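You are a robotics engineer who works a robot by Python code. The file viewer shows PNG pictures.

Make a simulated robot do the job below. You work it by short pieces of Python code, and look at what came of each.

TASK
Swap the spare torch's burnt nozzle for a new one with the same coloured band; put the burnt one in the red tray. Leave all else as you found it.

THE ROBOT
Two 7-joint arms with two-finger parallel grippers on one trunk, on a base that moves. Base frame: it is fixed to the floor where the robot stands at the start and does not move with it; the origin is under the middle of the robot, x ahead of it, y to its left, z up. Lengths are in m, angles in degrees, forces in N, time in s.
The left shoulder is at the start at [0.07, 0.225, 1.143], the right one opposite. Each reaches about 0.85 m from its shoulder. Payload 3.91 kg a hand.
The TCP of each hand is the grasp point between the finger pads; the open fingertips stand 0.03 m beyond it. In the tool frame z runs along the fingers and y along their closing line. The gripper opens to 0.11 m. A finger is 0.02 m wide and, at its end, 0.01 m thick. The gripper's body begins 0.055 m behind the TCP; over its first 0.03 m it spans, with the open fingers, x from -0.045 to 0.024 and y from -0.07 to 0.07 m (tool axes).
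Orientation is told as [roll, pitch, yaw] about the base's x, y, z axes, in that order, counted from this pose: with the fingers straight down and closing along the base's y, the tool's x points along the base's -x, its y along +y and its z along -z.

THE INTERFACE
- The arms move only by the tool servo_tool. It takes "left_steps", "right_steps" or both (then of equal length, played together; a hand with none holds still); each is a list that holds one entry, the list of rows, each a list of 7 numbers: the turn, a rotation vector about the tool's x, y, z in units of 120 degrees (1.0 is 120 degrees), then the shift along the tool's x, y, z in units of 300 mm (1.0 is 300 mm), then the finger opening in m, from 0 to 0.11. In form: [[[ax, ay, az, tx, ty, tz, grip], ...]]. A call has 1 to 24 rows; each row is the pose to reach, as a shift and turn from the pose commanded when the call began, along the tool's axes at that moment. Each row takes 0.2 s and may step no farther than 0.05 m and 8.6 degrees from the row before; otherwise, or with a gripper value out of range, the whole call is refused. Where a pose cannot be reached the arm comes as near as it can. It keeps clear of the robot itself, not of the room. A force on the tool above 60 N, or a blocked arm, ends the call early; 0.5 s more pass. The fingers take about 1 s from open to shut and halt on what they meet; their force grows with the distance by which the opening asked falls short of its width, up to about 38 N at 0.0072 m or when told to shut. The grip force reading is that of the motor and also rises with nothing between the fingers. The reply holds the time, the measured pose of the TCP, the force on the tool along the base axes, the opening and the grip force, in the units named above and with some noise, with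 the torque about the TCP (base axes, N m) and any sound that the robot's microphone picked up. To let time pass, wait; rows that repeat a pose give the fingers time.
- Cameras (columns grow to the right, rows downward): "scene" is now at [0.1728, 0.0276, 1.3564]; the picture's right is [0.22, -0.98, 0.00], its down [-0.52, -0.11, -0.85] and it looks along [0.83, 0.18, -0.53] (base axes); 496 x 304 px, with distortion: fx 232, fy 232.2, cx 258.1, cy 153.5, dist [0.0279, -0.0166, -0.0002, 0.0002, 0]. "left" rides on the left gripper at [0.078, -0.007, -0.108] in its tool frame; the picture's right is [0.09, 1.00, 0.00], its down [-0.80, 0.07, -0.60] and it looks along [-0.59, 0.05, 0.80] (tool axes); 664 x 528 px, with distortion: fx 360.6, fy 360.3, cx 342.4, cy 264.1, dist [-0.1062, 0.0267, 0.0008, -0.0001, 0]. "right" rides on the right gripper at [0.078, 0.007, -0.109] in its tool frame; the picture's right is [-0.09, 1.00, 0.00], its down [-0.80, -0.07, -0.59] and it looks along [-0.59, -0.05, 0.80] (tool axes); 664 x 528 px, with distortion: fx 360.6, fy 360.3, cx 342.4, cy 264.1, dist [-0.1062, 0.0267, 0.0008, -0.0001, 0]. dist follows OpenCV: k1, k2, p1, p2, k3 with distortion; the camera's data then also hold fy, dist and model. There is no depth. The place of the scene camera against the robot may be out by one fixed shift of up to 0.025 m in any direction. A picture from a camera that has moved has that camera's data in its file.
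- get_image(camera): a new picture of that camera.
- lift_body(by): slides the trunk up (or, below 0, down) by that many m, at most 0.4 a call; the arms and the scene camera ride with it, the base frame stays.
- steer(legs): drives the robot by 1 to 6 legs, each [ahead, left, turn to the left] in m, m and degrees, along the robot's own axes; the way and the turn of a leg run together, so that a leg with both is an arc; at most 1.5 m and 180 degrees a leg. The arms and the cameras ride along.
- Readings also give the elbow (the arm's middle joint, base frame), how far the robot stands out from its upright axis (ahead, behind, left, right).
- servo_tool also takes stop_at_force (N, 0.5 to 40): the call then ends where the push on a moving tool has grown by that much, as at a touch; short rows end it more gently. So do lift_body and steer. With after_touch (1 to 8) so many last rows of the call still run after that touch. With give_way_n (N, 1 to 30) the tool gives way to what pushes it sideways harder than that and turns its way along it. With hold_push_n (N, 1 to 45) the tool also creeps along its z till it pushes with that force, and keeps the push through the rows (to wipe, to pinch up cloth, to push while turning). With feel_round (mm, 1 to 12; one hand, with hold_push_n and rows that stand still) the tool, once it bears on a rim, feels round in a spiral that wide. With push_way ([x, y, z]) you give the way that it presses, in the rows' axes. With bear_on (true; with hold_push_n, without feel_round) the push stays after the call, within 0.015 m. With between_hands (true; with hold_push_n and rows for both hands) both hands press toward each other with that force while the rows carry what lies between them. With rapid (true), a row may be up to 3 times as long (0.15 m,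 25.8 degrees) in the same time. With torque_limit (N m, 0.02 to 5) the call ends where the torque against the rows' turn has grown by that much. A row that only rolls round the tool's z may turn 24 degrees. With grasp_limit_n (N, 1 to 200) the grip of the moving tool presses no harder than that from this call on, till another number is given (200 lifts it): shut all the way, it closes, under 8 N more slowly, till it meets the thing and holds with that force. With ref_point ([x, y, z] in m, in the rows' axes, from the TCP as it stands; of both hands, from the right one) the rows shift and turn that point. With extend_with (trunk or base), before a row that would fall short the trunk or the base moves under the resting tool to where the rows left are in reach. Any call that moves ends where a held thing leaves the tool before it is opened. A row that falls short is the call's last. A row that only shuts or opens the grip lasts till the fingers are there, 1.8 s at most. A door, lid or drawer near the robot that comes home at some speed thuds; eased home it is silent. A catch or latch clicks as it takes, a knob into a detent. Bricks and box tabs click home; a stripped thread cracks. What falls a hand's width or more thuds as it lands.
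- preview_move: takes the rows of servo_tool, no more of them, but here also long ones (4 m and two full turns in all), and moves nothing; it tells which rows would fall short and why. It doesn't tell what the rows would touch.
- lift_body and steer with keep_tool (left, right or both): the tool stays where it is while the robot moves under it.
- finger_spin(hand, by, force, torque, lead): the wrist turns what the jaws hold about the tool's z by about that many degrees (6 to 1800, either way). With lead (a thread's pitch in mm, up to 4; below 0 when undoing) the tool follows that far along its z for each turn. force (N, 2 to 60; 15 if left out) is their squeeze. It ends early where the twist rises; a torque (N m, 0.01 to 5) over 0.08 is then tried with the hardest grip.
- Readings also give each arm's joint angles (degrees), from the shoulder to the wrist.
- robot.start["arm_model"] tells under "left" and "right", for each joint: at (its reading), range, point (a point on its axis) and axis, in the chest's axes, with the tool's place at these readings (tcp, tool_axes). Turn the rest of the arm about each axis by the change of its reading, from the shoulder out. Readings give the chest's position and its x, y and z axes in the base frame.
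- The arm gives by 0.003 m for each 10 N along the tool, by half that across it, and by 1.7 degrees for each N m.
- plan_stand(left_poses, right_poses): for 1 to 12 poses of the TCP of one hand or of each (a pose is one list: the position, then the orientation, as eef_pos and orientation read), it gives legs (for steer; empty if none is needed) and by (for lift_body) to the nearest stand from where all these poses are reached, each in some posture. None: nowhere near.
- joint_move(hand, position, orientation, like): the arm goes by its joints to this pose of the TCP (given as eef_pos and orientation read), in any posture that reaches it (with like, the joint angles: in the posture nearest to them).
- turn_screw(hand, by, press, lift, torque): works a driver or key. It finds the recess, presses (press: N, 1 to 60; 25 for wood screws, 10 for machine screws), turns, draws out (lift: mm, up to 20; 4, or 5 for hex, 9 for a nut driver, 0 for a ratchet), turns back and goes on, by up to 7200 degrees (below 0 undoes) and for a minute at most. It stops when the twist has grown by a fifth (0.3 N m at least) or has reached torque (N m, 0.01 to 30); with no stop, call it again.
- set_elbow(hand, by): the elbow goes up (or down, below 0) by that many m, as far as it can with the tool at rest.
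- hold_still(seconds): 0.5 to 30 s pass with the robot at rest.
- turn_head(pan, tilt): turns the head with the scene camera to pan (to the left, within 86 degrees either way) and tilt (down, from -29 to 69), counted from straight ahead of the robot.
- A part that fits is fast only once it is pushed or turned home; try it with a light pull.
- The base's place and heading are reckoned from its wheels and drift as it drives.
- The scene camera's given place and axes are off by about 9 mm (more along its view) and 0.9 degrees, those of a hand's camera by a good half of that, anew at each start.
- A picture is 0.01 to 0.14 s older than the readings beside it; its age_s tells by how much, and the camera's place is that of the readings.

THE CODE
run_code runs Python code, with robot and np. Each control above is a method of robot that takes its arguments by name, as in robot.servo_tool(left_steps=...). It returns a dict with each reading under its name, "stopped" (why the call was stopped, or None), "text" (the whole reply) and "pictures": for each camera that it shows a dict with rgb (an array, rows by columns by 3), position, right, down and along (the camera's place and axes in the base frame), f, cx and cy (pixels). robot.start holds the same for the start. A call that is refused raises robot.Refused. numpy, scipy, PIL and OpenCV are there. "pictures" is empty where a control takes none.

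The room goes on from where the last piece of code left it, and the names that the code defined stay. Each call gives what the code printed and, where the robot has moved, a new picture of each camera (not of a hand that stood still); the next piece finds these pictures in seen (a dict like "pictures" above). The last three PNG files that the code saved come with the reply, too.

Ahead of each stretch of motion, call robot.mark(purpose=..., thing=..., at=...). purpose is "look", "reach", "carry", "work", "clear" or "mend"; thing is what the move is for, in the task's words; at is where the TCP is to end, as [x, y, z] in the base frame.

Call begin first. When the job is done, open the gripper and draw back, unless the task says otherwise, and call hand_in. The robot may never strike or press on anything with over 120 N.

Request:
begin()

```text
The code runs in /workdir/runs/start0.
time_s: 0.0
left_eef_pos: [0.3846, 0.2756, 1.169]
left_orientation: [0.0, 0.2, 0.0]
left_wrist_force: [0.4, 0.5, 1.3]
left_wrist_torque: [0.0, -0.01, -0.02]
left_width: 0.1101
left_gripper_force: 0.1
left_joint angles: [-3.2, 146.1, 30.5, 109.4, -83.8, 59.2, 131.0]
left_elbow: [0.101, 0.3806, 1.3956]
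right_eef_pos: [0.3727, -0.0439, 1.0931]
right_orientation: [-0.1, 0.0, 0.0]
right_wrist_force: [-0.2, -0.1, -0.3]
right_wrist_torque: [-0.01, -0.02, 0.02]
right_width: 0.1101
right_gripper_force: 0.0
right_joint angles: [159.0, 17.0, -123.1, 115.3, -52.0, 55.1, -172.2]
right_elbow: [0.1858, -0.2965, 1.4117]
trunk travel left (down, up): [-0.638, 0.302]
robot x, y, heading: [0.0046, -0.001, -0.1]
stands out: [0.438, 0.265, 0.464, 0.366]
chest position: [0.0038, 0.0014, 1.143]
chest axes: [[1.0, 0.0, -0.0029], [0.0, 1.0, -0.0009], [0.0029, 0.0009, 1.0]]
head pan, tilt: [12.5, 31.7]
at 0 s; pictures: scene, right, left
```

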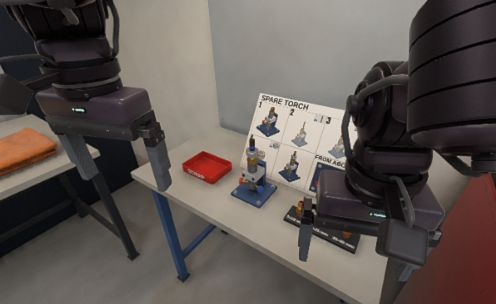

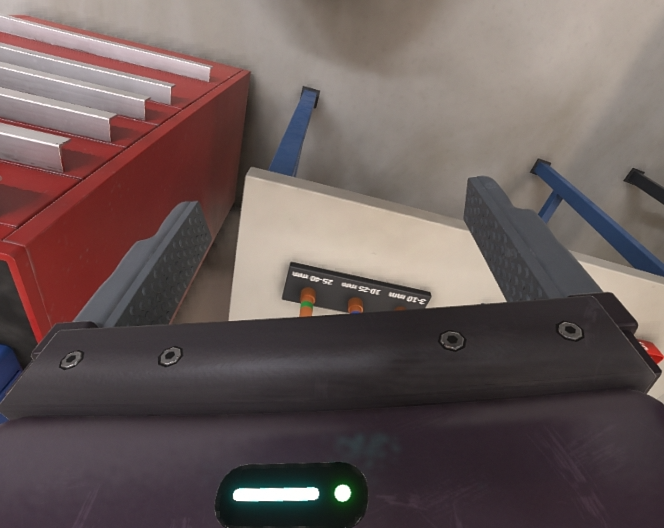

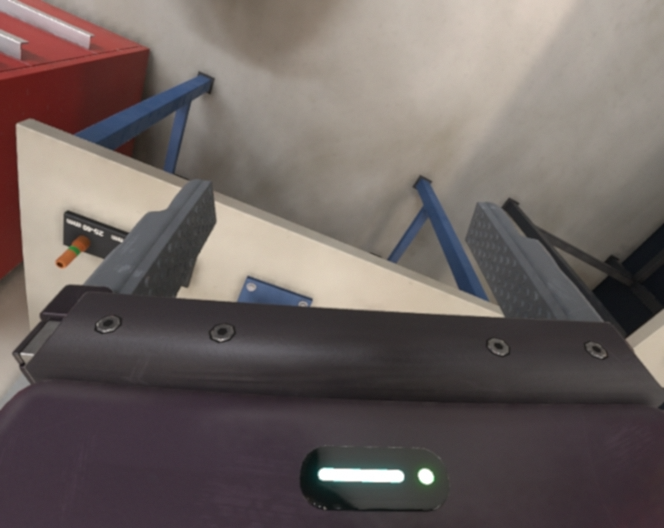

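```python
from PIL import Image
import cv2, json
print(robot.start.keys())
for k,v in robot.start['pictures'].items():
    print(k,{a:b for a,b in v.items() if a!='rgb'})
def crop(p,box,s,name):
    im=Image.fromarray(p['rgb'] if isinstance(p,dict) else p).crop(box)
    im=im.resize((int(im.width*s),int(im.height*s)),Image.BICUBIC); im.save(name)
crop(robot.start['pictures']['scene'],(170,80,400,270),5,'a.png')
print(robot.start['arm_model'])
print(robot.start['text'])
```

```text
dict_keys(['stopped', 'text', 'time_s', 'left_eef_pos', 'left_orientation', 'left_wrist_force', 'left_wrist_torque', 'left_width', 'left_gripper_force', 'left_joint angles', 'left_elbow', 'right_eef_pos', 'right_orientation', 'right_wrist_force', 'right_wrist_torque', 'right_width', 'right_gripper_force', 'right_joint angles', 'right_elbow', 'trunk travel left (down, up)', 'robot x, y, heading', 'stands out', 'chest position', 'chest axes', 'head pan, tilt', 'pictures', 'arm_model'])
scene {'position': array([0.1728, 0.0276, 1.3564]), 'right': array([ 2.168e-01, -9.762e-01,  2.000e-04]), 'down': array([-0.5157, -0.1147, -0.8491]), 'along': array([ 0.8289,  0.184 , -0.5283]), 'f': 232.0, 'cx': 258.1, 'cy': 153.5, 'fy': 232.2, 'dist': array([ 0.0279, -0.0166, -0.0002,  0.0002,  0.    ]), 'model': 'radial', 'age_s': 0.035}
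right {'position': array([ 0.2963, -0.0362,  1.202 ]), 'right': array([ 8.840e-02,  9.961e-01, -3.000e-04]), 'down': array([ 0.8014, -0.0709,  0.594 ]), 'along': array([ 0.5916, -0.0528, -0.8045]), 'f': 360.6, 'cx': 342.4, 'cy': 264.1, 'fy': 360.3, 'dist': array([-1.062e-01,  2.670e-02,  8.000e-04, -1.000e-04,  0.000e+00]), 'model': 'radial', 'age_s': 0.046}
left {'position': array([0.3082, 0.2692, 1.2764]), 'right': array([-8.840e-02,  9.961e-01, -2.000e-04]), 'down': array([0.8014, 0.0712, 0.5938]), 'along': array([ 0.5914,  0.0523, -0.8046]), 'f': 360.6, 'cx': 342.4, 'cy': 264.1, 'fy': 360.3, 'dist': array([-1.062e-01,  2.670e-02,  8.000e-04, -1.000e-04,  0.000e+00]), 'model': 'radial', 'age_s': 0.043}
{'left': {'at': [-3.17, 146.09, 30.51, 109.4, -83.83, 59.2, 131.0], 'range': [[-66.0, 170.0], [-23.0, 147.0], [-147.0, 147.0], [2.0, 144.0], [-84.0, 84.0], [-115.0, 115.0], [-172.0, 172.0]], 'point': [[0.0667, 0.154, 0.0005], [0.0667, 0.224, 0.0006], [0.0706, 0.2742, 0.0752], [0.0973, 0.3827, 0.2541], [0.3351, 0.2244, 0.2566], [0.3775, 0.2731, 0.2184], [0.3778, 0.2731, 0.1634]], 'axis': [[0.0, -1.0, -0.0009], [0.9986, 0.0, -0.0525], [-0.0436, -0.5572, -0.8293], [0.4817, 0.7155, -0.506], [-0.3318, -0.3856, -0.861], [-0.7546, 0.6562, -0.003], [-0.0048, -0.0009, 1.0]], 'slides': [False, False, False, False, False, False, False], 'tcp': [0.3785, 0.2732, 0.0284], 'tool_axes': [[-1.0, 0.0001, -0.0048], [0.0001, 1.0, 0.0009], [0.0048, 0.0009, -1.0]]}, 'right': {'at': [158.98, 17.0, -123.09, 115.28, -52.01, 55.09, -172.19], 'range': [[-66.0, 170.0], [-23.0, 147.0], [-147.0, 147.0], [2.0, 144.0], [-84.0, 84.0], [-115.0, 115.0], [-172.0, 172.0]], 'point': [[0.0667, -0.156, 0.0003], [0.0667, -0.226, 0.0002], [0.0973, -0.2524, 0.0806], [0.1808, -0.2979, 0.2689], [0.3045, -0.0542, 0.1857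], [0.3657, -0.0458, 0.1431], [0.366, -0.0458, 0.0881]], 'axis': [[0.0, -1.0, -0.0009], [0.9345, 0.0003, -0.356], [0.3404, -0.2931, 0.8934], [-0.7262, 0.5217, 0.4478], [0.5629, 0.0771, 0.8229], [-0.1358, 0.9907, 0.0001], [0.0049, 0.0008, -1.0]], 'slides': [False, False, False, False, False, False, False], 'tcp': [0.3666, -0.0457, -0.0469], 'tool_axes': [[-1.0, 0.0001, -0.0049], [0.0001, 1.0, 0.0008], [0.0049, 0.0008, -1.0]]}}
time_s: 0.0
left_eef_pos: [0.3846, 0.2756, 1.169]
left_orientation: [0.0, 0.2, 0.0]
left_wrist_force: [0.4, 0.5, 1.3]
left_wrist_torque: [0.0, -0.01, -0.02]
left_width: 0.1101
left_gripper_force: 0.1
left_joint angles: [-3.2, 146.1, 30.5, 109.4, -83.8, 59.2, 131.0]
left_elbow: [0.101, 0.3806, 1.3956]
right_eef_pos: [0.3727, -0.0439, 1.0931]
right_orientation: [-0.1, 0.0, 0.0]
right_wrist_force: [-0.2, -0.1, -0.3]
right_wrist_torque: [-0.01, -0.02, 0.02]
right_width: 0.1101
right_gripper_force: 0.0
right_joint angles: [159.0, 17.0, -123.1, 115.3, -52.0, 55.1, -172.2]
right_elbow: [0.1858, -0.2965, 1.4117]
trunk travel left (down, up): [-0.638, 0.302]
robot x, y, heading: [0.0046, -0.001, -0.1]
stands out: [0.438, 0.265, 0.464, 0.366]
chest position: [0.0038, 0.0014, 1.143]
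chest axes: [[1.0, 0.0, -0.0029], [0.0, 1.0, -0.0009], [0.0029, 0.0009, 1.0]]
head pan, tilt: [12.5, 31.7]
at 0 s; pictures: a.png
```

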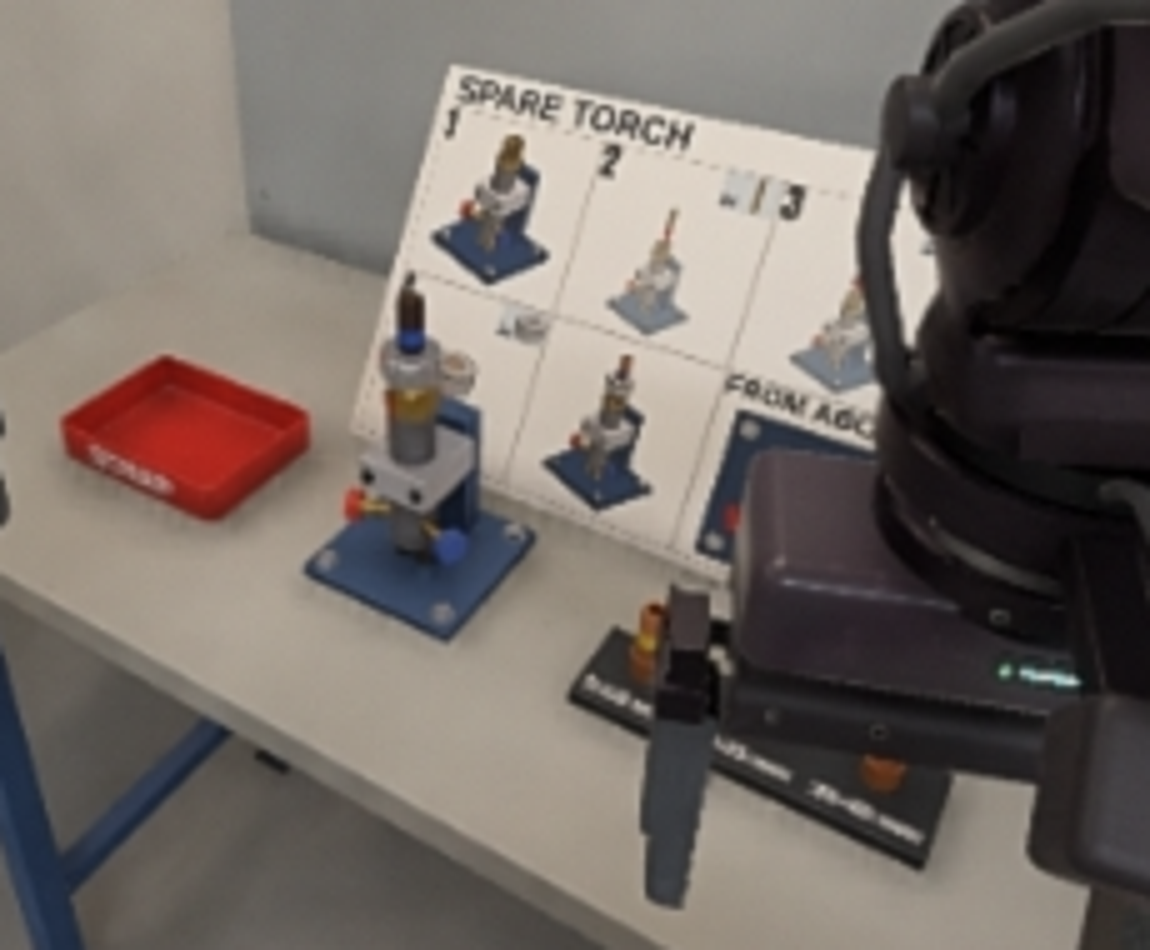

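```python
from scipy.spatial.transform import Rotation as Rot
def ray(p,u,v):
    K=np.array([[p['f'],0,p['cx']],[0,p.get('fy',p['f']),p['cy']],[0,0,1]])
    n=cv2.undistortPointsIter(np.array([[[u,v]]],float),K,np.array(p['dist'],float),None,None,(3,100,1e-10))[0,0]
    d=n[0]*np.array(p['right'])+n[1]*np.array(p['down'])+np.array(p['along'])
    return np.array(p['position'],float),d/np.linalg.norm(d)
def proj(p,X):
    X=np.atleast_2d(X)-p['position']
    c=np.stack([X@p['right'],X@p['down'],X@p['along']],1)
    K=np.array([[p['f'],0,p['cx']],[0,p.get('fy',p['f']),p['cy']],[0,0,1]])
    return cv2.projectPoints(c,np.zeros(3),np.zeros(3),K,np.array(p['dist'],float))[0][:,0]
def tri(*obs):
    A=np.zeros((3,3));b=np.zeros(3);rs=[]
    for p,u,v in obs:
        o,d=ray(p,u,v);M=np.eye(3)-np.outer(d,d);A+=M;b+=M@o;rs.append((o,M))
    X=np.linalg.solve(A,b)
    return X.round(4),[round(float(np.linalg.norm(M@(X-o))),4) for o,M in rs]
def onz(p,u,v,z):
    o,d=ray(p,u,v);return (o+d*(z-o[2])/d[2]).round(4)
def avgimg(cam,n=8):
    ps=[]
    for i in range(n):
        r=robot.get_image(camera=cam); ps.append(r['pictures'][cam])
    p=dict(ps[-1]); p['rgb']=np.mean([q['rgb'] for q in ps],0).round().astype(np.uint8)
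    for k in ['position','right','down','along']: p[k]=np.mean([q[k] for q in ps],0)
    return p
S0=avgimg('scene');R0=avgimg('right');L0=avgimg('left')
print('corner',tri((R0,249,168),(L0,19,122)))
print('rack',tri((R0,291,262),(L0,64,211),(S0,354,253)))
crop(S0,(220,125,300,215),11,'a.png')
crop(R0,(260,240,460,330),5,'b.png')
crop(L0,(0,180,340,320),3.5,'c.png')
```

```text
corner (array([ 0.4513, -0.162 ,  0.7953]), [0.0066, 0.0066])
rack (array([ 0.5831, -0.1304,  0.8169]), [0.0107, 0.0012, 0.0106])
at 0 s; pictures: a.png, b.png, c.png
```

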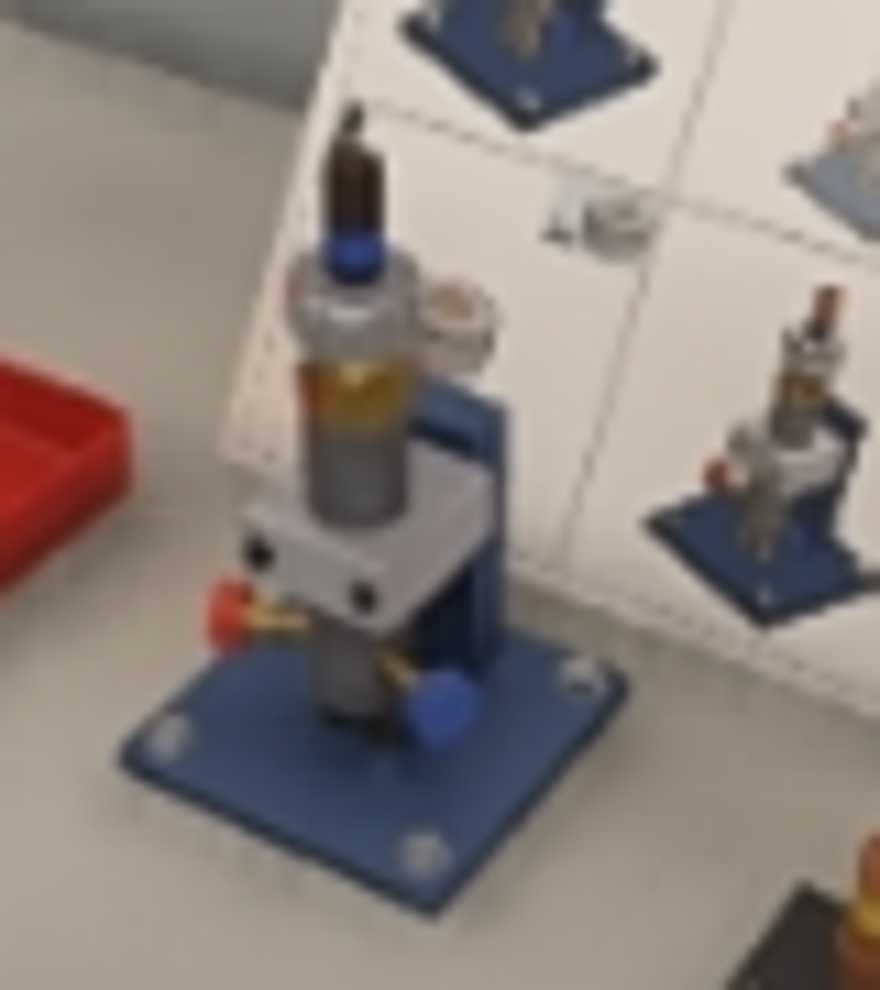

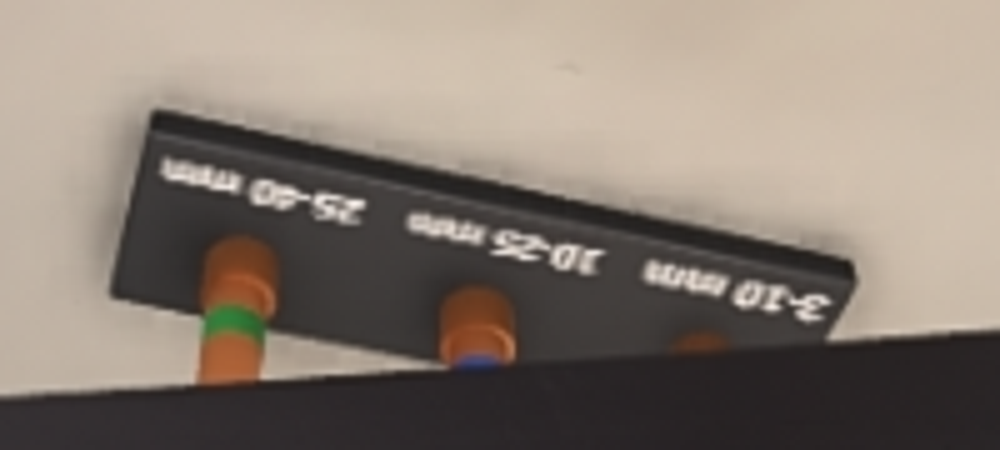

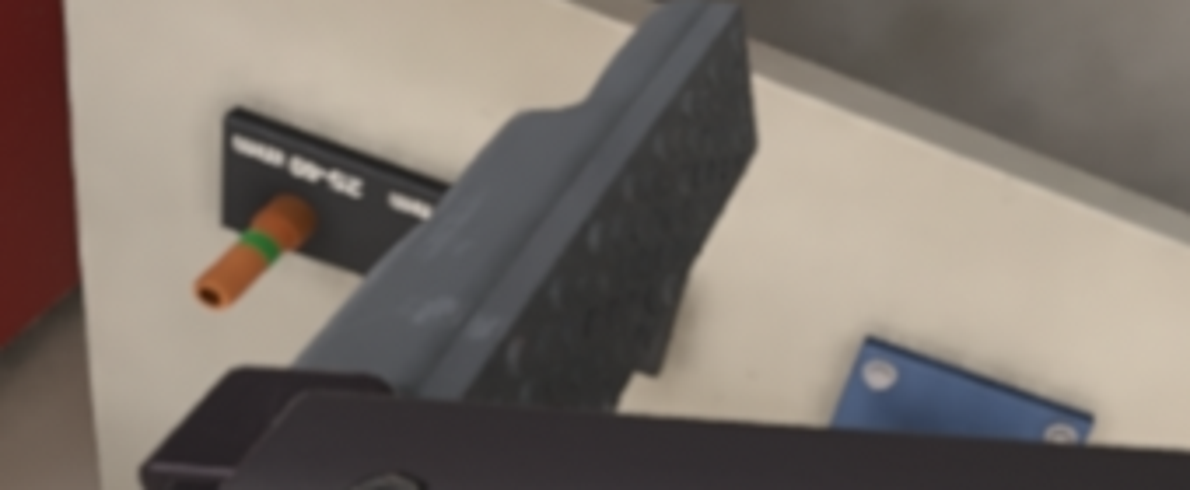

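```python
print('rack c1 bottom',tri((R0,260+155/5,240+110/5),(L0,236/3.5,180+107/3.5)), tri((R0,260+155/5,240+110/5),(S0,354,253.5)), tri((S0,354,253.5),(L0,236/3.5,180+107/3.5)))
print('green band',tri((R0,260+234/5,240+322/5),(L0,259/3.5,180+245/3.5)))
print('plate bolt R',tri((S0,220+423/11,125+853/11),(L0,879/3.5,180+374/3.5)))
print('plate bolt L',tri((S0,220+170/11,125+738/11),(L0,1060/3.5,180+437/3.5)))
for z in (0.78,0.80,0.82):
    print(z)
    for n,(u,v) in dict(bR=(220+423/11,125+853/11),bL=(220+170/11,125+738/11),bB=(220+580/11,125+675/11),trayN=(212,184),trayL=(183,172),rackR=(354,253.5),rackL=(284,220),signL=(240.5,166.5),edge1=(170,194),edge2=(300,267)).items():
        print('  ',n,onz(S0,u,v,z))
    print('  R cam',onz(R0,291,262,z),onz(R0,260+850/5,240+262/5,z),onz(R0,249,168,z),' L cam',onz(L0,236/3.5,180+107/3.5,z),onz(L0,879/3.5,180+374/3.5,z),onz(L0,1060/3.5,180+437/3.5,z))
crop(S0,(235,85,355,200),8,'a.png')
```

```text
rack c1 bottom (array([ 0.5871, -0.1342,  0.8004]), [0.0044, 0.0044]) (array([ 0.4201, -0.0724,  1.0343]), [0.006, 0.006]) (array([ 0.5918, -0.132 ,  0.8118]), [0.0059, 0.0059])
green band (array([ 0.6342, -0.1162,  0.838 ]), [0.0046, 0.0046])
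plate bolt R (array([0.7142, 0.1488, 0.8168]), [0.0058, 0.0058])
plate bolt L (array([0.7471, 0.2371, 0.8167]), [0.0056, 0.0056])
0.78
   bR [0.7598 0.1566 0.78  ]
   bL [0.7947 0.2516 0.78  ]
   bB [0.857  0.1221 0.78  ]
   trayN [0.8199 0.3544 0.78  ]
   trayL [0.8673 0.5017 0.78  ]
   rackR [ 0.6239 -0.1441  0.78  ]
   rackL [0.7005 0.0594 0.78  ]
   signL [0.9571 0.2795 0.78  ]
   edge1 [0.7333 0.4824 0.78  ]
   edge2 [ 0.551  -0.0011  0.78  ]
  R cam [ 0.5963 -0.1379  0.78  ] [0.6731 0.067  0.78  ] [ 0.4499 -0.1654  0.78  ]  L cam [ 0.6043 -0.1546  0.78  ] [0.7386 0.1416 0.78  ] [0.7741 0.2361 0.78  ]
0.8
   bR [0.7394 0.1521 0.8   ]
   bL [0.7731 0.2439 0.8   ]
   bB [0.8332 0.1188 0.8   ]
   trayN [0.7975 0.343  0.8   ]
   trayL [0.8432 0.4852 0.8   ]
   rackR [ 0.6082 -0.1381  0.8   ]
   rackL [0.6821 0.0583 0.8   ]
   signL [0.9299 0.2707 0.8   ]
   edge1 [0.7139 0.4666 0.8   ]
   edge2 [ 5.378e-01 -1.000e-04  8.000e-01]
  R cam [ 0.582  -0.1331  0.8   ] [0.6553 0.0621 0.8   ] [ 0.4426 -0.1593  0.8   ]  L cam [ 0.5923 -0.1375  0.8   ] [0.7213 0.1468 0.8   ] [0.7553 0.2375 0.8   ]
0.82
   bR [0.719  0.1476 0.82  ]
   bL [0.7515 0.2361 0.82  ]
   bB [0.8095 0.1155 0.82  ]
   trayN [0.775  0.3317 0.82  ]
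   trayL [0.8191 0.4688 0.82  ]
   rackR [ 0.5926 -0.1321  0.82  ]
   rackL [0.6638 0.0572 0.82  ]
   signL [0.9027 0.262  0.82  ]
   edge1 [0.6944 0.4508 0.82  ]
   edge2 [0.5247 0.0009 0.82  ]
  R cam [ 0.5678 -0.1282  0.82  ] [0.6374 0.0572 0.82  ] [ 0.4353 -0.1531  0.82  ]  L cam [ 0.5804 -0.1204  0.82  ] [0.7039 0.1519 0.82  ] [0.7366 0.2388 0.82  ]
at 0 s; pictures: a.png
```

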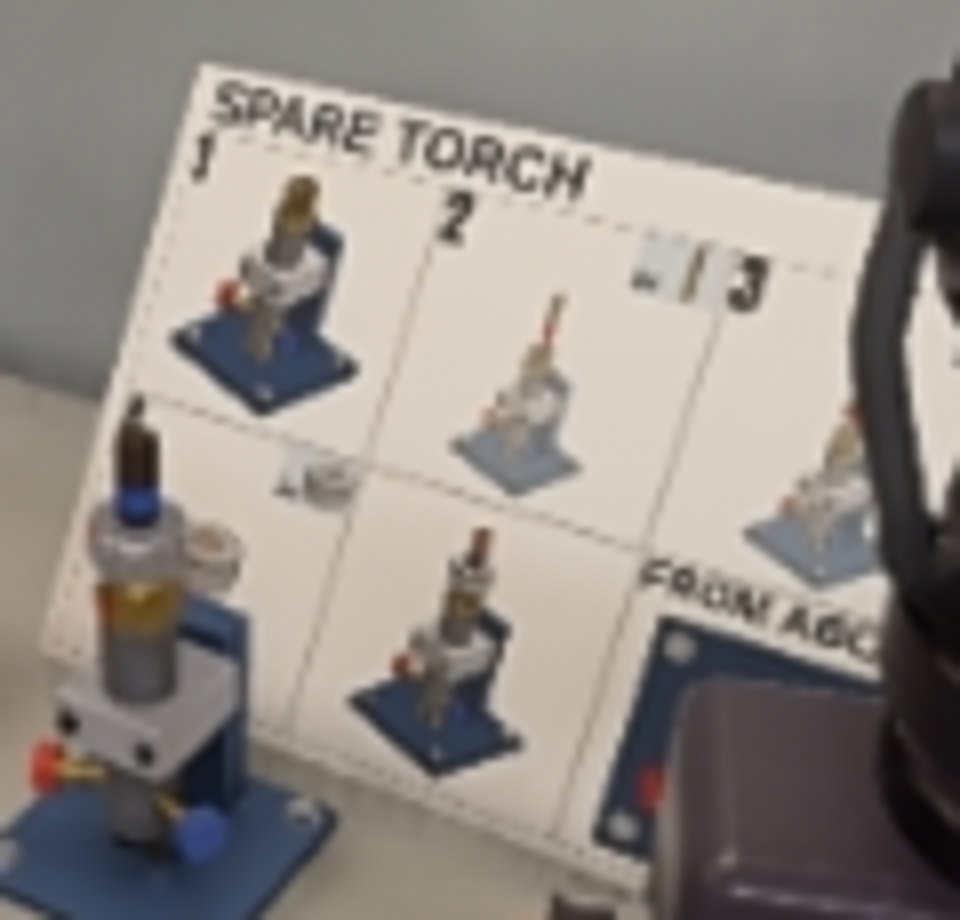

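```python
print('blue leg',onz(S0,183,278,0),onz(L0,423,182,0),onz(R0,541,165,0))
print('blue leg R',onz(L0,205,82,0),onz(R0,310,95,0))
print('grey leg',onz(S0,131,258,0),onz(L0,511,205,0),onz(R0,634,177,0))
print('table2 edge',onz(S0,0,192,0.8),onz(S0,70,160,0.8))
print('cab',onz(R0,250,70,0.8),tri((R0,250,70),(L0,149,49)))
# torch axis
for z in (0.98,1.0,1.02): print(onz(S0,220+353/11,125+150/11,z))
print('foot',onz(S0,220+355/11,125+700/11,0.83))
print('sign top L',[onz(S0,260,93,z) for z in (1.0,1.05,1.1)])
AM=robot.start['arm_model']
def fk(hand,q):
    m=AM[hand];R=np.eye(3);t=np.zeros(3);pts=[]
    for i in range(7):
        a=np.array(m['axis'][i]);a=a/np.linalg.norm(a);p=np.array(m['point'][i])
        pts.append(R@p+t)
        Ri=Rot.from_rotvec(a*np.radians(q[i]-m['at'][i])).as_matrix()
        t=t+R@(p-Ri@p);R=R@Ri
    return R@np.array(m['tcp'])+t, R@np.array(m['tool_axes']).T, pts
R0m=np.diag([-1.,1,-1])
def ori2R(o): return Rot.from_euler('xyz',o,degrees=True).as_matrix()@R0m
def R2ori(R): return Rot.from_matrix(R@R0m).as_euler('xyz',degrees=True)
from scipy.optimize import least_squares
def ik(hand,p,o,q0=None):
    m=AM[hand];rg=np.array(m['range']);q0=np.array(m['at'] if q0 is None else q0,float);Rt=ori2R(o)
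    mid=rg.mean(1);half=(rg[:,1]-rg[:,0])/2
    def f(q):
        P,R,_=fk(hand,q)
        return np.r_[(P-p)*1000,Rot.from_matrix(R@Rt.T).as_rotvec()*300,((q-mid)/half)**3*1.0]
    s=least_squares(f,np.clip(q0,rg[:,0]+1,rg[:,1]-1),bounds=(rg[:,0],rg[:,1]))
    return s.x.round(0),round(float(np.linalg.norm(s.fun[:6])),2),fk(hand,s.x)[2][3].round(2)
for dz in (0,0.1,0.2):
    print('lift',dz)
    for h,p in (('right',[0.5,0,0.96]),('right',[0.5,0,1.08]),('right',[0.48,-0.25,0.86]),('right',[0.5,0.22,0.87]),('left',[0.5,0,0.96]),('left',[0.5,0,1.08]),('left',[0.48,-0.25,0.86]),('left',[0.5,0.22,0.87])):
        print(h,p,ik(h,np.array(p)-[0,0,1.143+dz],[0,0,30 if h=='right' else -30]))
```

```text
blue leg [0.8439 0.6318 0.    ] [0.8324 0.6231 0.    ] [0.8048 0.6281 0.    ]
blue leg R [ 0.5405 -0.1663  0.    ] [ 0.5142 -0.1579  0.    ]
grey leg [0.8924 1.0187 0.    ] [0.8919 1.0006 0.    ] [0.872  1.0058 0.    ]
table2 edge [0.593  1.0618 0.8   ] [0.8184 0.9991 0.8   ]
cab [ 0.3384 -0.1346  0.8   ] (array([ 0.4314, -0.3215,  0.0365]), [0.0129, 0.0129])
[0.8528 0.1996 0.98  ]
[0.8167 0.1905 1.    ]
[0.7806 0.1814 1.02  ]
foot [0.7703 0.1808 0.83  ]
sign top L [array([1.291 , 0.2662, 1.    ]), array([1.1341, 0.2327, 1.05  ]), array([0.9772, 0.1993, 1.1   ])]
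lift 0
right [0.5, 0, 0.96] (array([ 150.,  -17., -147.,   98.,   -8.,   46., -172.]), 72.5, array([ 0.22, -0.13,  0.24]))
right [0.5, 0, 1.08] (array([ 159.,  -11., -147.,   92.,   -3.,   63., -172.]), 64.19, array([ 0.19, -0.16,  0.27]))
right [0.48, -0.25, 0.86] (array([ 142.,   -4., -147.,  130.,  -37.,    6., -172.]), 201.62, array([ 0.26, -0.2 ,  0.23]))
right [0.5, 0.22, 0.87] (array([ 126.,  -23., -142.,   75.,  -11.,   42., -172.]), 96.38, array([ 0.29, -0.1 ,  0.15]))
left [0.5, 0, 0.96] (array([-66., 147.,  76., 107., -71.,  17., 136.]), 97.53, array([0.31, 0.37, 0.1 ]))
left [0.5, 0, 1.08] (array([-61., 147.,  87., 103., -84.,  25., 133.]), 104.18, array([0.3 , 0.37, 0.13]))
left [0.48, -0.25, 0.86] (array([-66., 147.,  67., 119., -43.,   9., 149.]), 293.66, array([0.31, 0.37, 0.1 ]))
left [0.5, 0.22, 0.87] (array([-59., 146.,  43.,  99., -59.,  21., 120.]), 0.01, array([0.29, 0.38, 0.12]))
lift 0.1
right [0.5, 0, 0.96] (array([ 139.,  -20., -147.,   99.,  -15.,   32., -172.]), 86.1, array([ 0.26, -0.11,  0.2 ]))
right [0.5, 0, 1.08] (array([ 152.,  -16., -147.,   98.,   -7.,   48., -172.]), 70.68, array([ 0.21, -0.13,  0.25]))
right [0.48, -0.25, 0.86] (array([ 121.,   -1., -147.,  123.,  -47.,   -8., -172.]), 208.66, array([ 0.33, -0.21,  0.14]))
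right [0.5, 0.22, 0.87] (array([ 114.,  -23., -147.,   74.,  -10.,   33., -172.]), 123.97, array([ 0.32, -0.1 ,  0.1 ]))
left [0.5, 0, 0.96] (array([-66., 147.,  61., 110., -56.,  12., 137.]), 114.35, array([0.31, 0.37, 0.1 ]))
left [0.5, 0, 1.08] (array([-66., 147.,  78., 106., -74.,  18., 136.]), 96.69, array([0.31, 0.37, 0.1 ]))
left [0.48, -0.25, 0.86] (array([-66., 147.,  57., 120., -36.,   5., 146.]), 325.75, array([0.31, 0.37, 0.1 ]))
left [0.5, 0.22, 0.87] (array([-66., 147.,  34.,  99., -43.,  13., 122.]), 24.33, array([0.31, 0.38, 0.09]))
lift 0.2
right [0.5, 0, 0.96] (array([ 124.,  -22., -147.,   96.,  -23.,   20., -172.]), 109.33, array([ 0.3 , -0.1 ,  0.14]))
right [0.5, 0, 1.08] (array([ 141.,  -20., -147.,   99.,  -13.,   35., -172.]), 82.69, array([ 0.25, -0.11,  0.21]))
right [0.48, -0.25, 0.86] (array([ 102.,    0., -147.,  113.,  -54.,  -19., -172.]), 225.39, array([ 0.36, -0.22,  0.05]))
right [0.5, 0.22, 0.87] (array([ 102.,  -23., -147.,   72.,  -16.,   22., -172.]), 157.15, array([ 0.34, -0.1 ,  0.04]))
left [0.5, 0, 0.96] (array([-66., 147.,  48., 112., -42.,   6., 136.]), 151.43, array([0.31, 0.37, 0.09]))
left [0.5, 0, 1.08] (array([-66., 147.,  64., 109., -59.,  13., 137.]), 109.32, array([0.31, 0.37, 0.1 ]))
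left [0.48, -0.25, 0.86] (array([-66., 147.,  49., 121., -29.,   1., 143.]), 370.64, array([0.31, 0.37, 0.09]))
left [0.5, 0.22, 0.87] (array([-66., 147.,  22., 103., -27.,   8., 123.]), 90.63, array([0.31, 0.38, 0.09]))
at 0 s; pictures: none, as the robot has not moved
```

```python
import time
def rodr(a,th):
    K=np.array([[0,-a[2],a[1]],[a[2],0,-a[0]],[-a[1],a[0],0]]);return np.eye(3)+np.sin(th)*K+(1-np.cos(th))*K@K
AX={h:[np.array(a)/np.linalg.norm(a) for a in AM[h]['axis']] for h in AM}
PT={h:np.array(AM[h]['point']) for h in AM}
def fkj(hand,q):
    m=AM[hand];R=np.eye(3);t=np.zeros(3);pts=[];axs=[]
    for i in range(7):
        a=AX[hand][i];p=PT[hand][i]
        pts.append(R@p+t);axs.append(R@a)
        Ri=rodr(a,np.radians(q[i]-m['at'][i]))
        t=t+R@(p-Ri@p);R=R@Ri
    P=R@np.array(m['tcp'])+t;pts=np.array(pts);axs=np.array(axs)
    J=np.vstack([np.cross(axs,P-pts).T,axs.T])
    return P,R@np.array(m['tool_axes']).T,pts,J
def ik2(hand,p,o,q0,it=80):
    rg=np.array(AM[hand]['range']);q=np.array(q0,float);Rt=ori2R(o) if np.ndim(o)==1 else o
    mid=rg.mean(1);half=(rg[:,1]-rg[:,0])/2
    for k in range(it):
        P,R,pts,J=fkj(hand,q)
        e=np.r_[p-P,Rot.from_matrix(Rt@R.T).as_rotvec()*0.3];J=J.copy();J[3:]*=0.3
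        Ji=J.T@np.linalg.inv(J@J.T+1e-4*np.eye(6))
        g=-((q-mid)/half)**5*0.4*(k<it-8)
        dq=np.degrees(Ji@e+(np.eye(7)-Ji@J)@g)
        dq*=min(1,15/(np.abs(dq).max()+1e-9))
        q=np.clip(q+dq,rg[:,0],rg[:,1])
    mg=np.minimum(q-rg[:,0],rg[:,1]-q)
    return q.round(0),round(float(np.linalg.norm(e)*1000),1),round(float(mg.min())),pts[3].round(2)
rng=np.random.default_rng(0)
def ikall(h,p,o,n=12):
    rg=np.array(AM[h]['range']);out=[]
    for i in range(n):
        s=ik2(h,p,o,rng.uniform(rg[:,0],rg[:,1]))
        if s[1]<2 and not any(np.abs(s[0]-x[0]).max()<20 for x in out): out.append(s)
    return sorted(out,key=lambda s:-s[2])
np.set_printoptions(suppress=True,linewidth=160)
t0=time.time()
for dz in (0,0.12,0.24):
    print('lift',dz)
    for p in ([0.5,0,0.96],[0.5,0,1.08],[0.48,-0.25,0.86],[0.5,0.22,0.87]):
        print(' ',p)
        for s in ikall('right',np.array(p)-[0,0,1.143+dz],[0,0,45]): print('     ',s)
print(time.time()-t0)
```

```text
lift 0
  [0.5, 0, 0.96]
      (array([ 119.,    5., -116.,   83.,  -71.,   32.,  121.]), 0.0, 13, array([ 0.33, -0.24,  0.14]))
  [0.5, 0, 1.08]
      (array([ 136.,    1., -122.,   77.,  -72.,   52.,  116.]), 0.0, 12, array([ 0.28, -0.21,  0.21]))
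  [0.48, -0.25, 0.86]
      (array([ 106.,   48., -116.,  100.,  -75.,    8.,   96.]), 0.0, 9, array([ 0.27, -0.44,  0.05]))
      (array([-55., 142.,  36., 104., -54.,  19., 104.]), 0.0, 5, array([ 0.28, -0.4 ,  0.13]))
  [0.5, 0.22, 0.87]
lift 0.12
  [0.5, 0, 0.96]
      (array([ 100.,    6., -113.,   79.,  -71.,   14.,  118.]), 0.0, 13, array([ 0.36, -0.24,  0.05]))
  [0.5, 0, 1.08]
      (array([ 119.,    5., -116.,   83.,  -71.,   32.,  121.]), 0.0, 13, array([ 0.33, -0.24,  0.14]))
  [0.48, -0.25, 0.86]
      (array([  81.,   47., -104.,   90.,  -70.,   -6.,   88.]), 0.0, 14, array([ 0.28, -0.43, -0.04]))
      (array([   8.,    4.,   -2.,   98.,   14., -106.,  -57.]), 0.0, 9, array([ 0.13, -0.24, -0.29]))
  [0.5, 0.22, 0.87]
lift 0.24
  [0.5, 0, 0.96]
      (array([ 21.,  -9., -33.,  76.,  27., -99., -38.]), 0.0, 14, array([ 0.19, -0.17, -0.27]))
      (array([  78.,    5., -105.,   64.,  -71.,   -4.,  106.]), 0.0, 13, array([ 0.36, -0.23, -0.06]))
      (array([ 19., -10., -25.,  77.,  -2., -99., -16.]), 0.0, 13, array([ 0.18, -0.17, -0.27]))
  [0.5, 0, 1.08]
  [0.48, -0.25, 0.86]
      (array([  8.,  -1.,   0.,  79.,  24., -87., -69.]), 0.0, 22, array([ 0.13, -0.22, -0.29]))
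      (array([ 57.,  40., -88.,  71., -63., -17.,  72.]), 0.0, 21, array([ 0.27, -0.4 , -0.13]))
      (array([ 88., -19., 146.,  78.,  34.,   8., 161.]), 0.0, 1, array([ 0.35, -0.14, -0.03]))
  [0.5, 0.22, 0.87]
2.4801149368286133
at 0 s; pictures: none, as the robot has not moved
```

```python
for dz in (-0.05,0.0,0.08):
  for xt in (0.44,0.48,0.52):
    for yt in (-0.06,-0.12,-0.18):
        res=[];q=[130,10,-120,95,-65,40,-90]
        for p in ([xt,yt,0.99],[xt,yt,1.12],[xt+0.01,yt+0.22,0.88],[xt+0.01,yt+0.15,1.1],[xt-0.02,yt-0.265,0.87],[xt-0.02,yt-0.2,1.05],[xt-0.08,yt-0.1,0.835]):
            s=ik2('right',np.array(p)-[0,0,1.143+dz],[0,0,-100],q);res.append((s[2],s[1],int(s[0][6])))
        print(dz,xt,yt,res)
```

```text
-0.05 0.44 -0.06 [(14, 0.0, -89), (11, 0.0, -102), (1, 0.0, -82), (9, 0.0, -86), (0, 1.7, -126), (0, 1.9, -121), (11, 0.0, -88)]
-0.05 0.44 -0.12 [(11, 0.0, -96), (7, 0.0, -109), (14, 0.0, -81), (16, 0.0, -92), (0, 24.9, -138), (0, 6.2, -132), (7, 0.0, -100)]
-0.05 0.44 -0.18 [(7, 0.0, -105), (3, 0.0, -118), (18, 0.0, -82), (13, 0.0, -97), (0, 48.6, -150), (0, 80.2, -144), (1, 0.0, -113)]
-0.05 0.48 -0.06 [(14, 0.0, -96), (13, 0.0, -107), (0, 31.8, -88), (4, 0.0, -83), (3, 0.0, -129), (0, 0.0, -125), (12, 0.0, -94)]
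-0.05 0.48 -0.12 [(11, 0.0, -102), (9, 0.0, -114), (10, 0.0, -88), (13, 0.0, -96), (0, 1.6, -140), (0, 2.9, -135), (8, 0.0, -105)]
-0.05 0.48 -0.18 [(8, 0.0, -110), (6, 0.0, -123), (17, 0.0, -89), (15, 0.0, -103), (0, 12.0, -151), (0, 47.6, -146), (4, 0.0, -116)]
-0.05 0.52 -0.06 [(14, 0.0, -102), (5, 0.0, -109), (0, 84.0, -86), (1, 0.0, -74), (5, 0.0, -132), (2, 0.0, -129), (12, 0.0, -100)]
-0.05 0.52 -0.12 [(11, 0.0, -108), (4, 0.0, -118), (5, 0.0, -96), (5, 0.0, -94), (3, 0.0, -143), (0, 0.7, -139), (9, 0.0, -109)]
-0.05 0.52 -0.18 [(9, 0.0, -115), (0, 0.0, -127), (16, 0.0, -97), (7, 0.0, -106), (2, 0.0, -153), (0, 29.6, -150), (6, 0.0, -119)]
0.0 0.44 -0.06 [(15, 0.0, -87), (12, 0.0, -95), (1, 0.0, -84), (12, 0.0, -85), (3, 0.0, -127), (0, 1.1, -117), (12, 0.0, -91)]
0.0 0.44 -0.12 [(12, 0.0, -94), (8, 0.0, -103), (14, 0.0, -82), (16, 0.0, -88), (0, 0.0, -139), (0, 9.9, -128), (9, 0.0, -103)]
0.0 0.44 -0.18 [(9, 0.0, -102), (4, 0.0, -112), (18, 0.0, -83), (14, 0.0, -92), (0, 9.7, -151), (0, 43.8, -140), (5, 0.0, -116)]
0.0 0.48 -0.06 [(15, 0.0, -94), (12, 0.0, -102), (0, 33.7, -92), (7, 0.0, -89), (6, 0.0, -130), (2, 0.0, -121), (13, 0.0, -96)]
0.0 0.48 -0.12 [(12, 0.0, -100), (9, 0.0, -108), (11, 0.0, -90), (17, 0.0, -94), (4, 0.0, -141), (0, 3.4, -131), (10, 0.0, -107)]
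0.0 0.48 -0.18 [(9, 0.0, -108), (6, 0.0, -116), (17, 0.0, -90), (14, 0.0, -99), (2, 0.0, -152), (0, 9.8, -142), (7, 0.0, -118)]
0.0 0.52 -0.06 [(14, 0.0, -100), (13, 0.0, -108), (0, 92.2, -90), (1, 0.0, -86), (8, 0.0, -133), (4, 0.0, -125), (14, 0.0, -102)]
0.0 0.52 -0.12 [(12, 0.0, -106), (10, 0.0, -114), (5, 0.0, -98), (11, 0.0, -99), (6, 0.0, -143), (0, 0.0, -135), (11, 0.0, -111)]
0.0 0.52 -0.18 [(10, 0.0, -113), (7, 0.0, -122), (15, 0.0, -98), (15, 0.0, -105), (6, 0.0, -153), (0, 3.7, -145), (9, 0.0, -121)]
0.08 0.44 -0.06 [(16, 0.0, -87), (14, 0.0, -89), (0, 0.0, -92), (15, 0.0, -81), (10, 0.0, -131), (2, 0.0, -114), (14, 0.0, -99)]
0.08 0.44 -0.12 [(14, 0.0, -94), (11, 0.0, -96), (13, 0.0, -88), (17, 0.0, -83), (10, 0.0, -142), (0, 9.4, -125), (13, 0.0, -110)]
0.08 0.44 -0.18 [(11, 0.0, -102), (7, 0.0, -105), (17, 0.0, -88), (16, 0.0, -87), (10, 0.0, -153), (0, 35.2, -137), (13, 0.0, -122)]
0.08 0.48 -0.06 [(16, 0.0, -93), (14, 0.0, -96), (0, 54.6, -99), (11, 0.0, -88), (12, 0.0, -133), (4, 0.0, -118), (15, 0.0, -103)]
0.08 0.48 -0.12 [(14, 0.0, -99), (11, 0.0, -102), (10, 0.0, -96), (17, 0.0, -90), (11, 0.0, -143), (0, 0.0, -128), (14, 0.0, -113)]
0.08 0.48 -0.18 [(11, 0.0, -107), (8, 0.0, -110), (16, 0.0, -95), (15, 0.0, -94), (12, 0.0, -153), (0, 10.2, -139), (13, 0.0, -124)]
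0.08 0.52 -0.06 [(15, 0.0, -100), (14, 0.0, -102), (0, 119.2, -91), (5, 0.0, -94), (13, 0.0, -135), (6, 0.0, -122), (16, 0.0, -108)]
0.08 0.52 -0.12 [(14, 0.0, -105), (11, 0.0, -108), (4, 0.0, -105), (16, 0.0, -97), (13, 0.0, -145), (3, 0.0, -132), (15, 0.0, -117)]
0.08 0.52 -0.18 [(12, 0.0, -112), (9, 0.0, -115), (15, 0.0, -103), (15, 0.0, -101), (14, 0.0, -154), (0, 0.0, -142), (15, 0.0, -126)]
at 0 s; pictures: none, as the robot has not moved
```

```python
robot.mark(purpose='reach',thing="spare torch",at=[0.673,0.282,1.093])
r=robot.steer(legs=[[0.05,0.06,-20.6]])
print(r['text'])
S1=avgimg('scene')
crop(S1,(140,70,320,230),6,'a.png')
```

```text
time_s: 2.0
left_eef_pos: [0.5169, 0.1707, 1.168]
left_orientation: [0.0, 0.2, -20.7]
left_wrist_force: [-0.2, 0.4, -0.4]
left_wrist_torque: [-0.01, 0.01, 0.01]
left_width: 0.1101
left_gripper_force: 0.0
left_joint angles: [-3.2, 146.2, 30.5, 109.3, -83.9, 59.3, 130.9]
left_elbow: [0.2884, 0.3738, 1.3974]
right_eef_pos: [0.3933, -0.1228, 1.093]
right_orientation: [-0.1, 0.2, -20.6]
right_wrist_force: [0.1, -0.2, -0.1]
right_wrist_torque: [0.03, 0.01, 0.04]
right_width: 0.1101
right_gripper_force: 0.1
right_joint angles: [158.9, 16.8, -123.1, 115.1, -52.0, 55.2, -172.2]
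right_elbow: [0.1292, -0.2918, 1.4095]
trunk travel left (down, up): [-0.638, 0.302]
robot x, y, heading: [0.0548, 0.049, -20.5]
stands out: [0.439, 0.265, 0.464, 0.365]
chest position: [0.0627, 0.0501, 1.1423]
chest axes: [[0.9357, -0.3527, -0.0034], [0.3527, 0.9357, -0.001], [0.0035, -0.0003, 1.0]]
head pan, tilt: [12.5, 31.7]
at 2 s; pictures: scene, right, left, a.png
```

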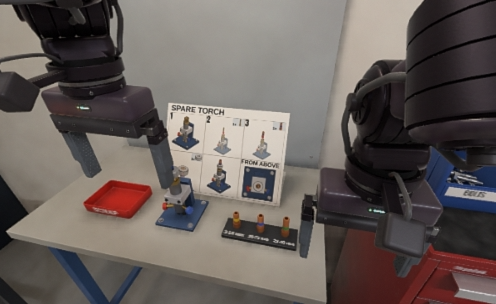

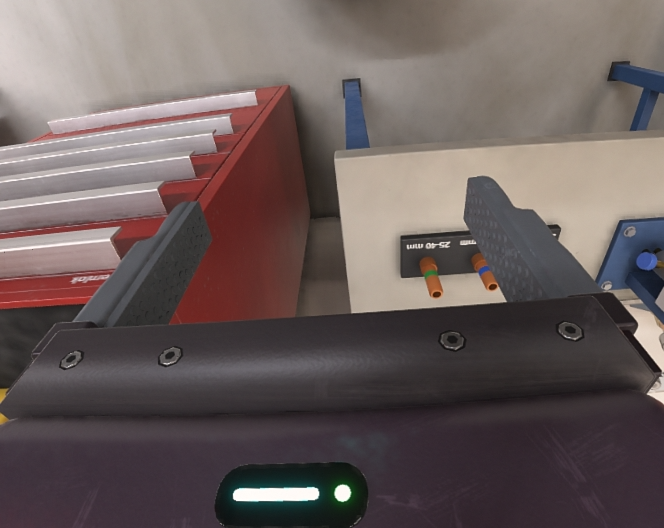

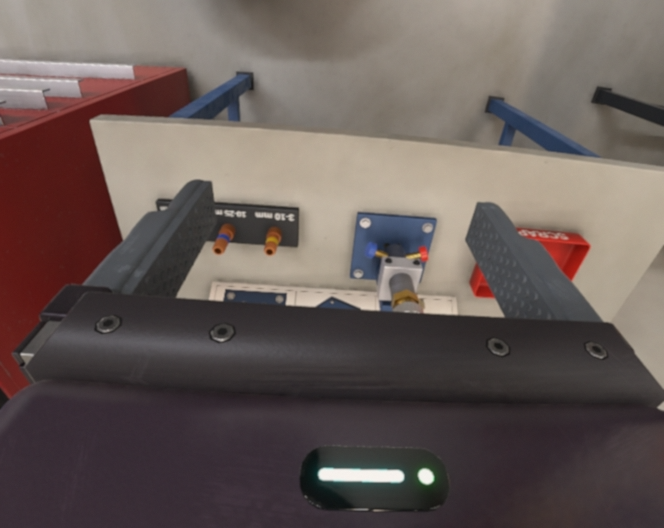

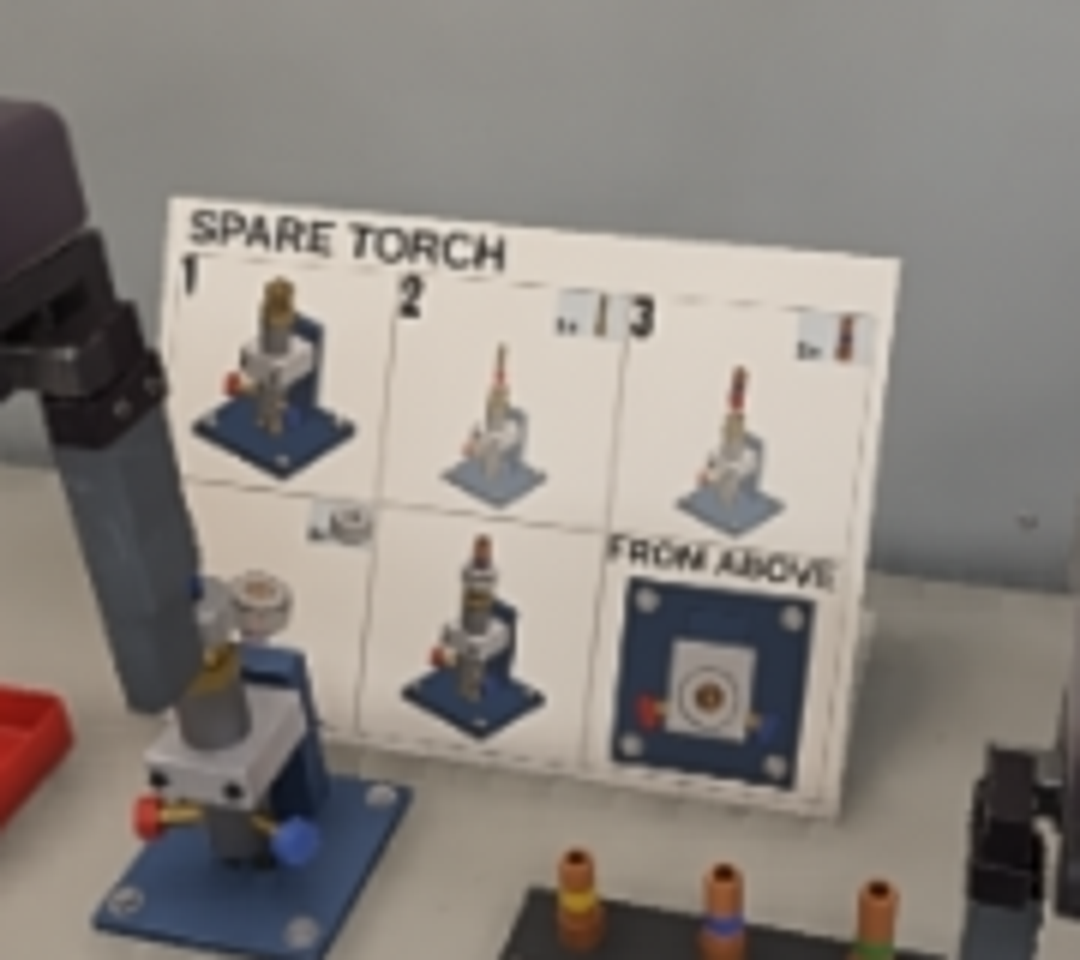

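```python
R1=avgimg('right');L1=avgimg('left')
crop(L1,(190,190,460,325),5,'a.png')
crop(R1,(390,200,664,320),5,'b.png')
crop(S1,(70,150,320,260),5.5,'c.png')
```

```text
at 2 s; pictures: a.png, b.png, c.png
```

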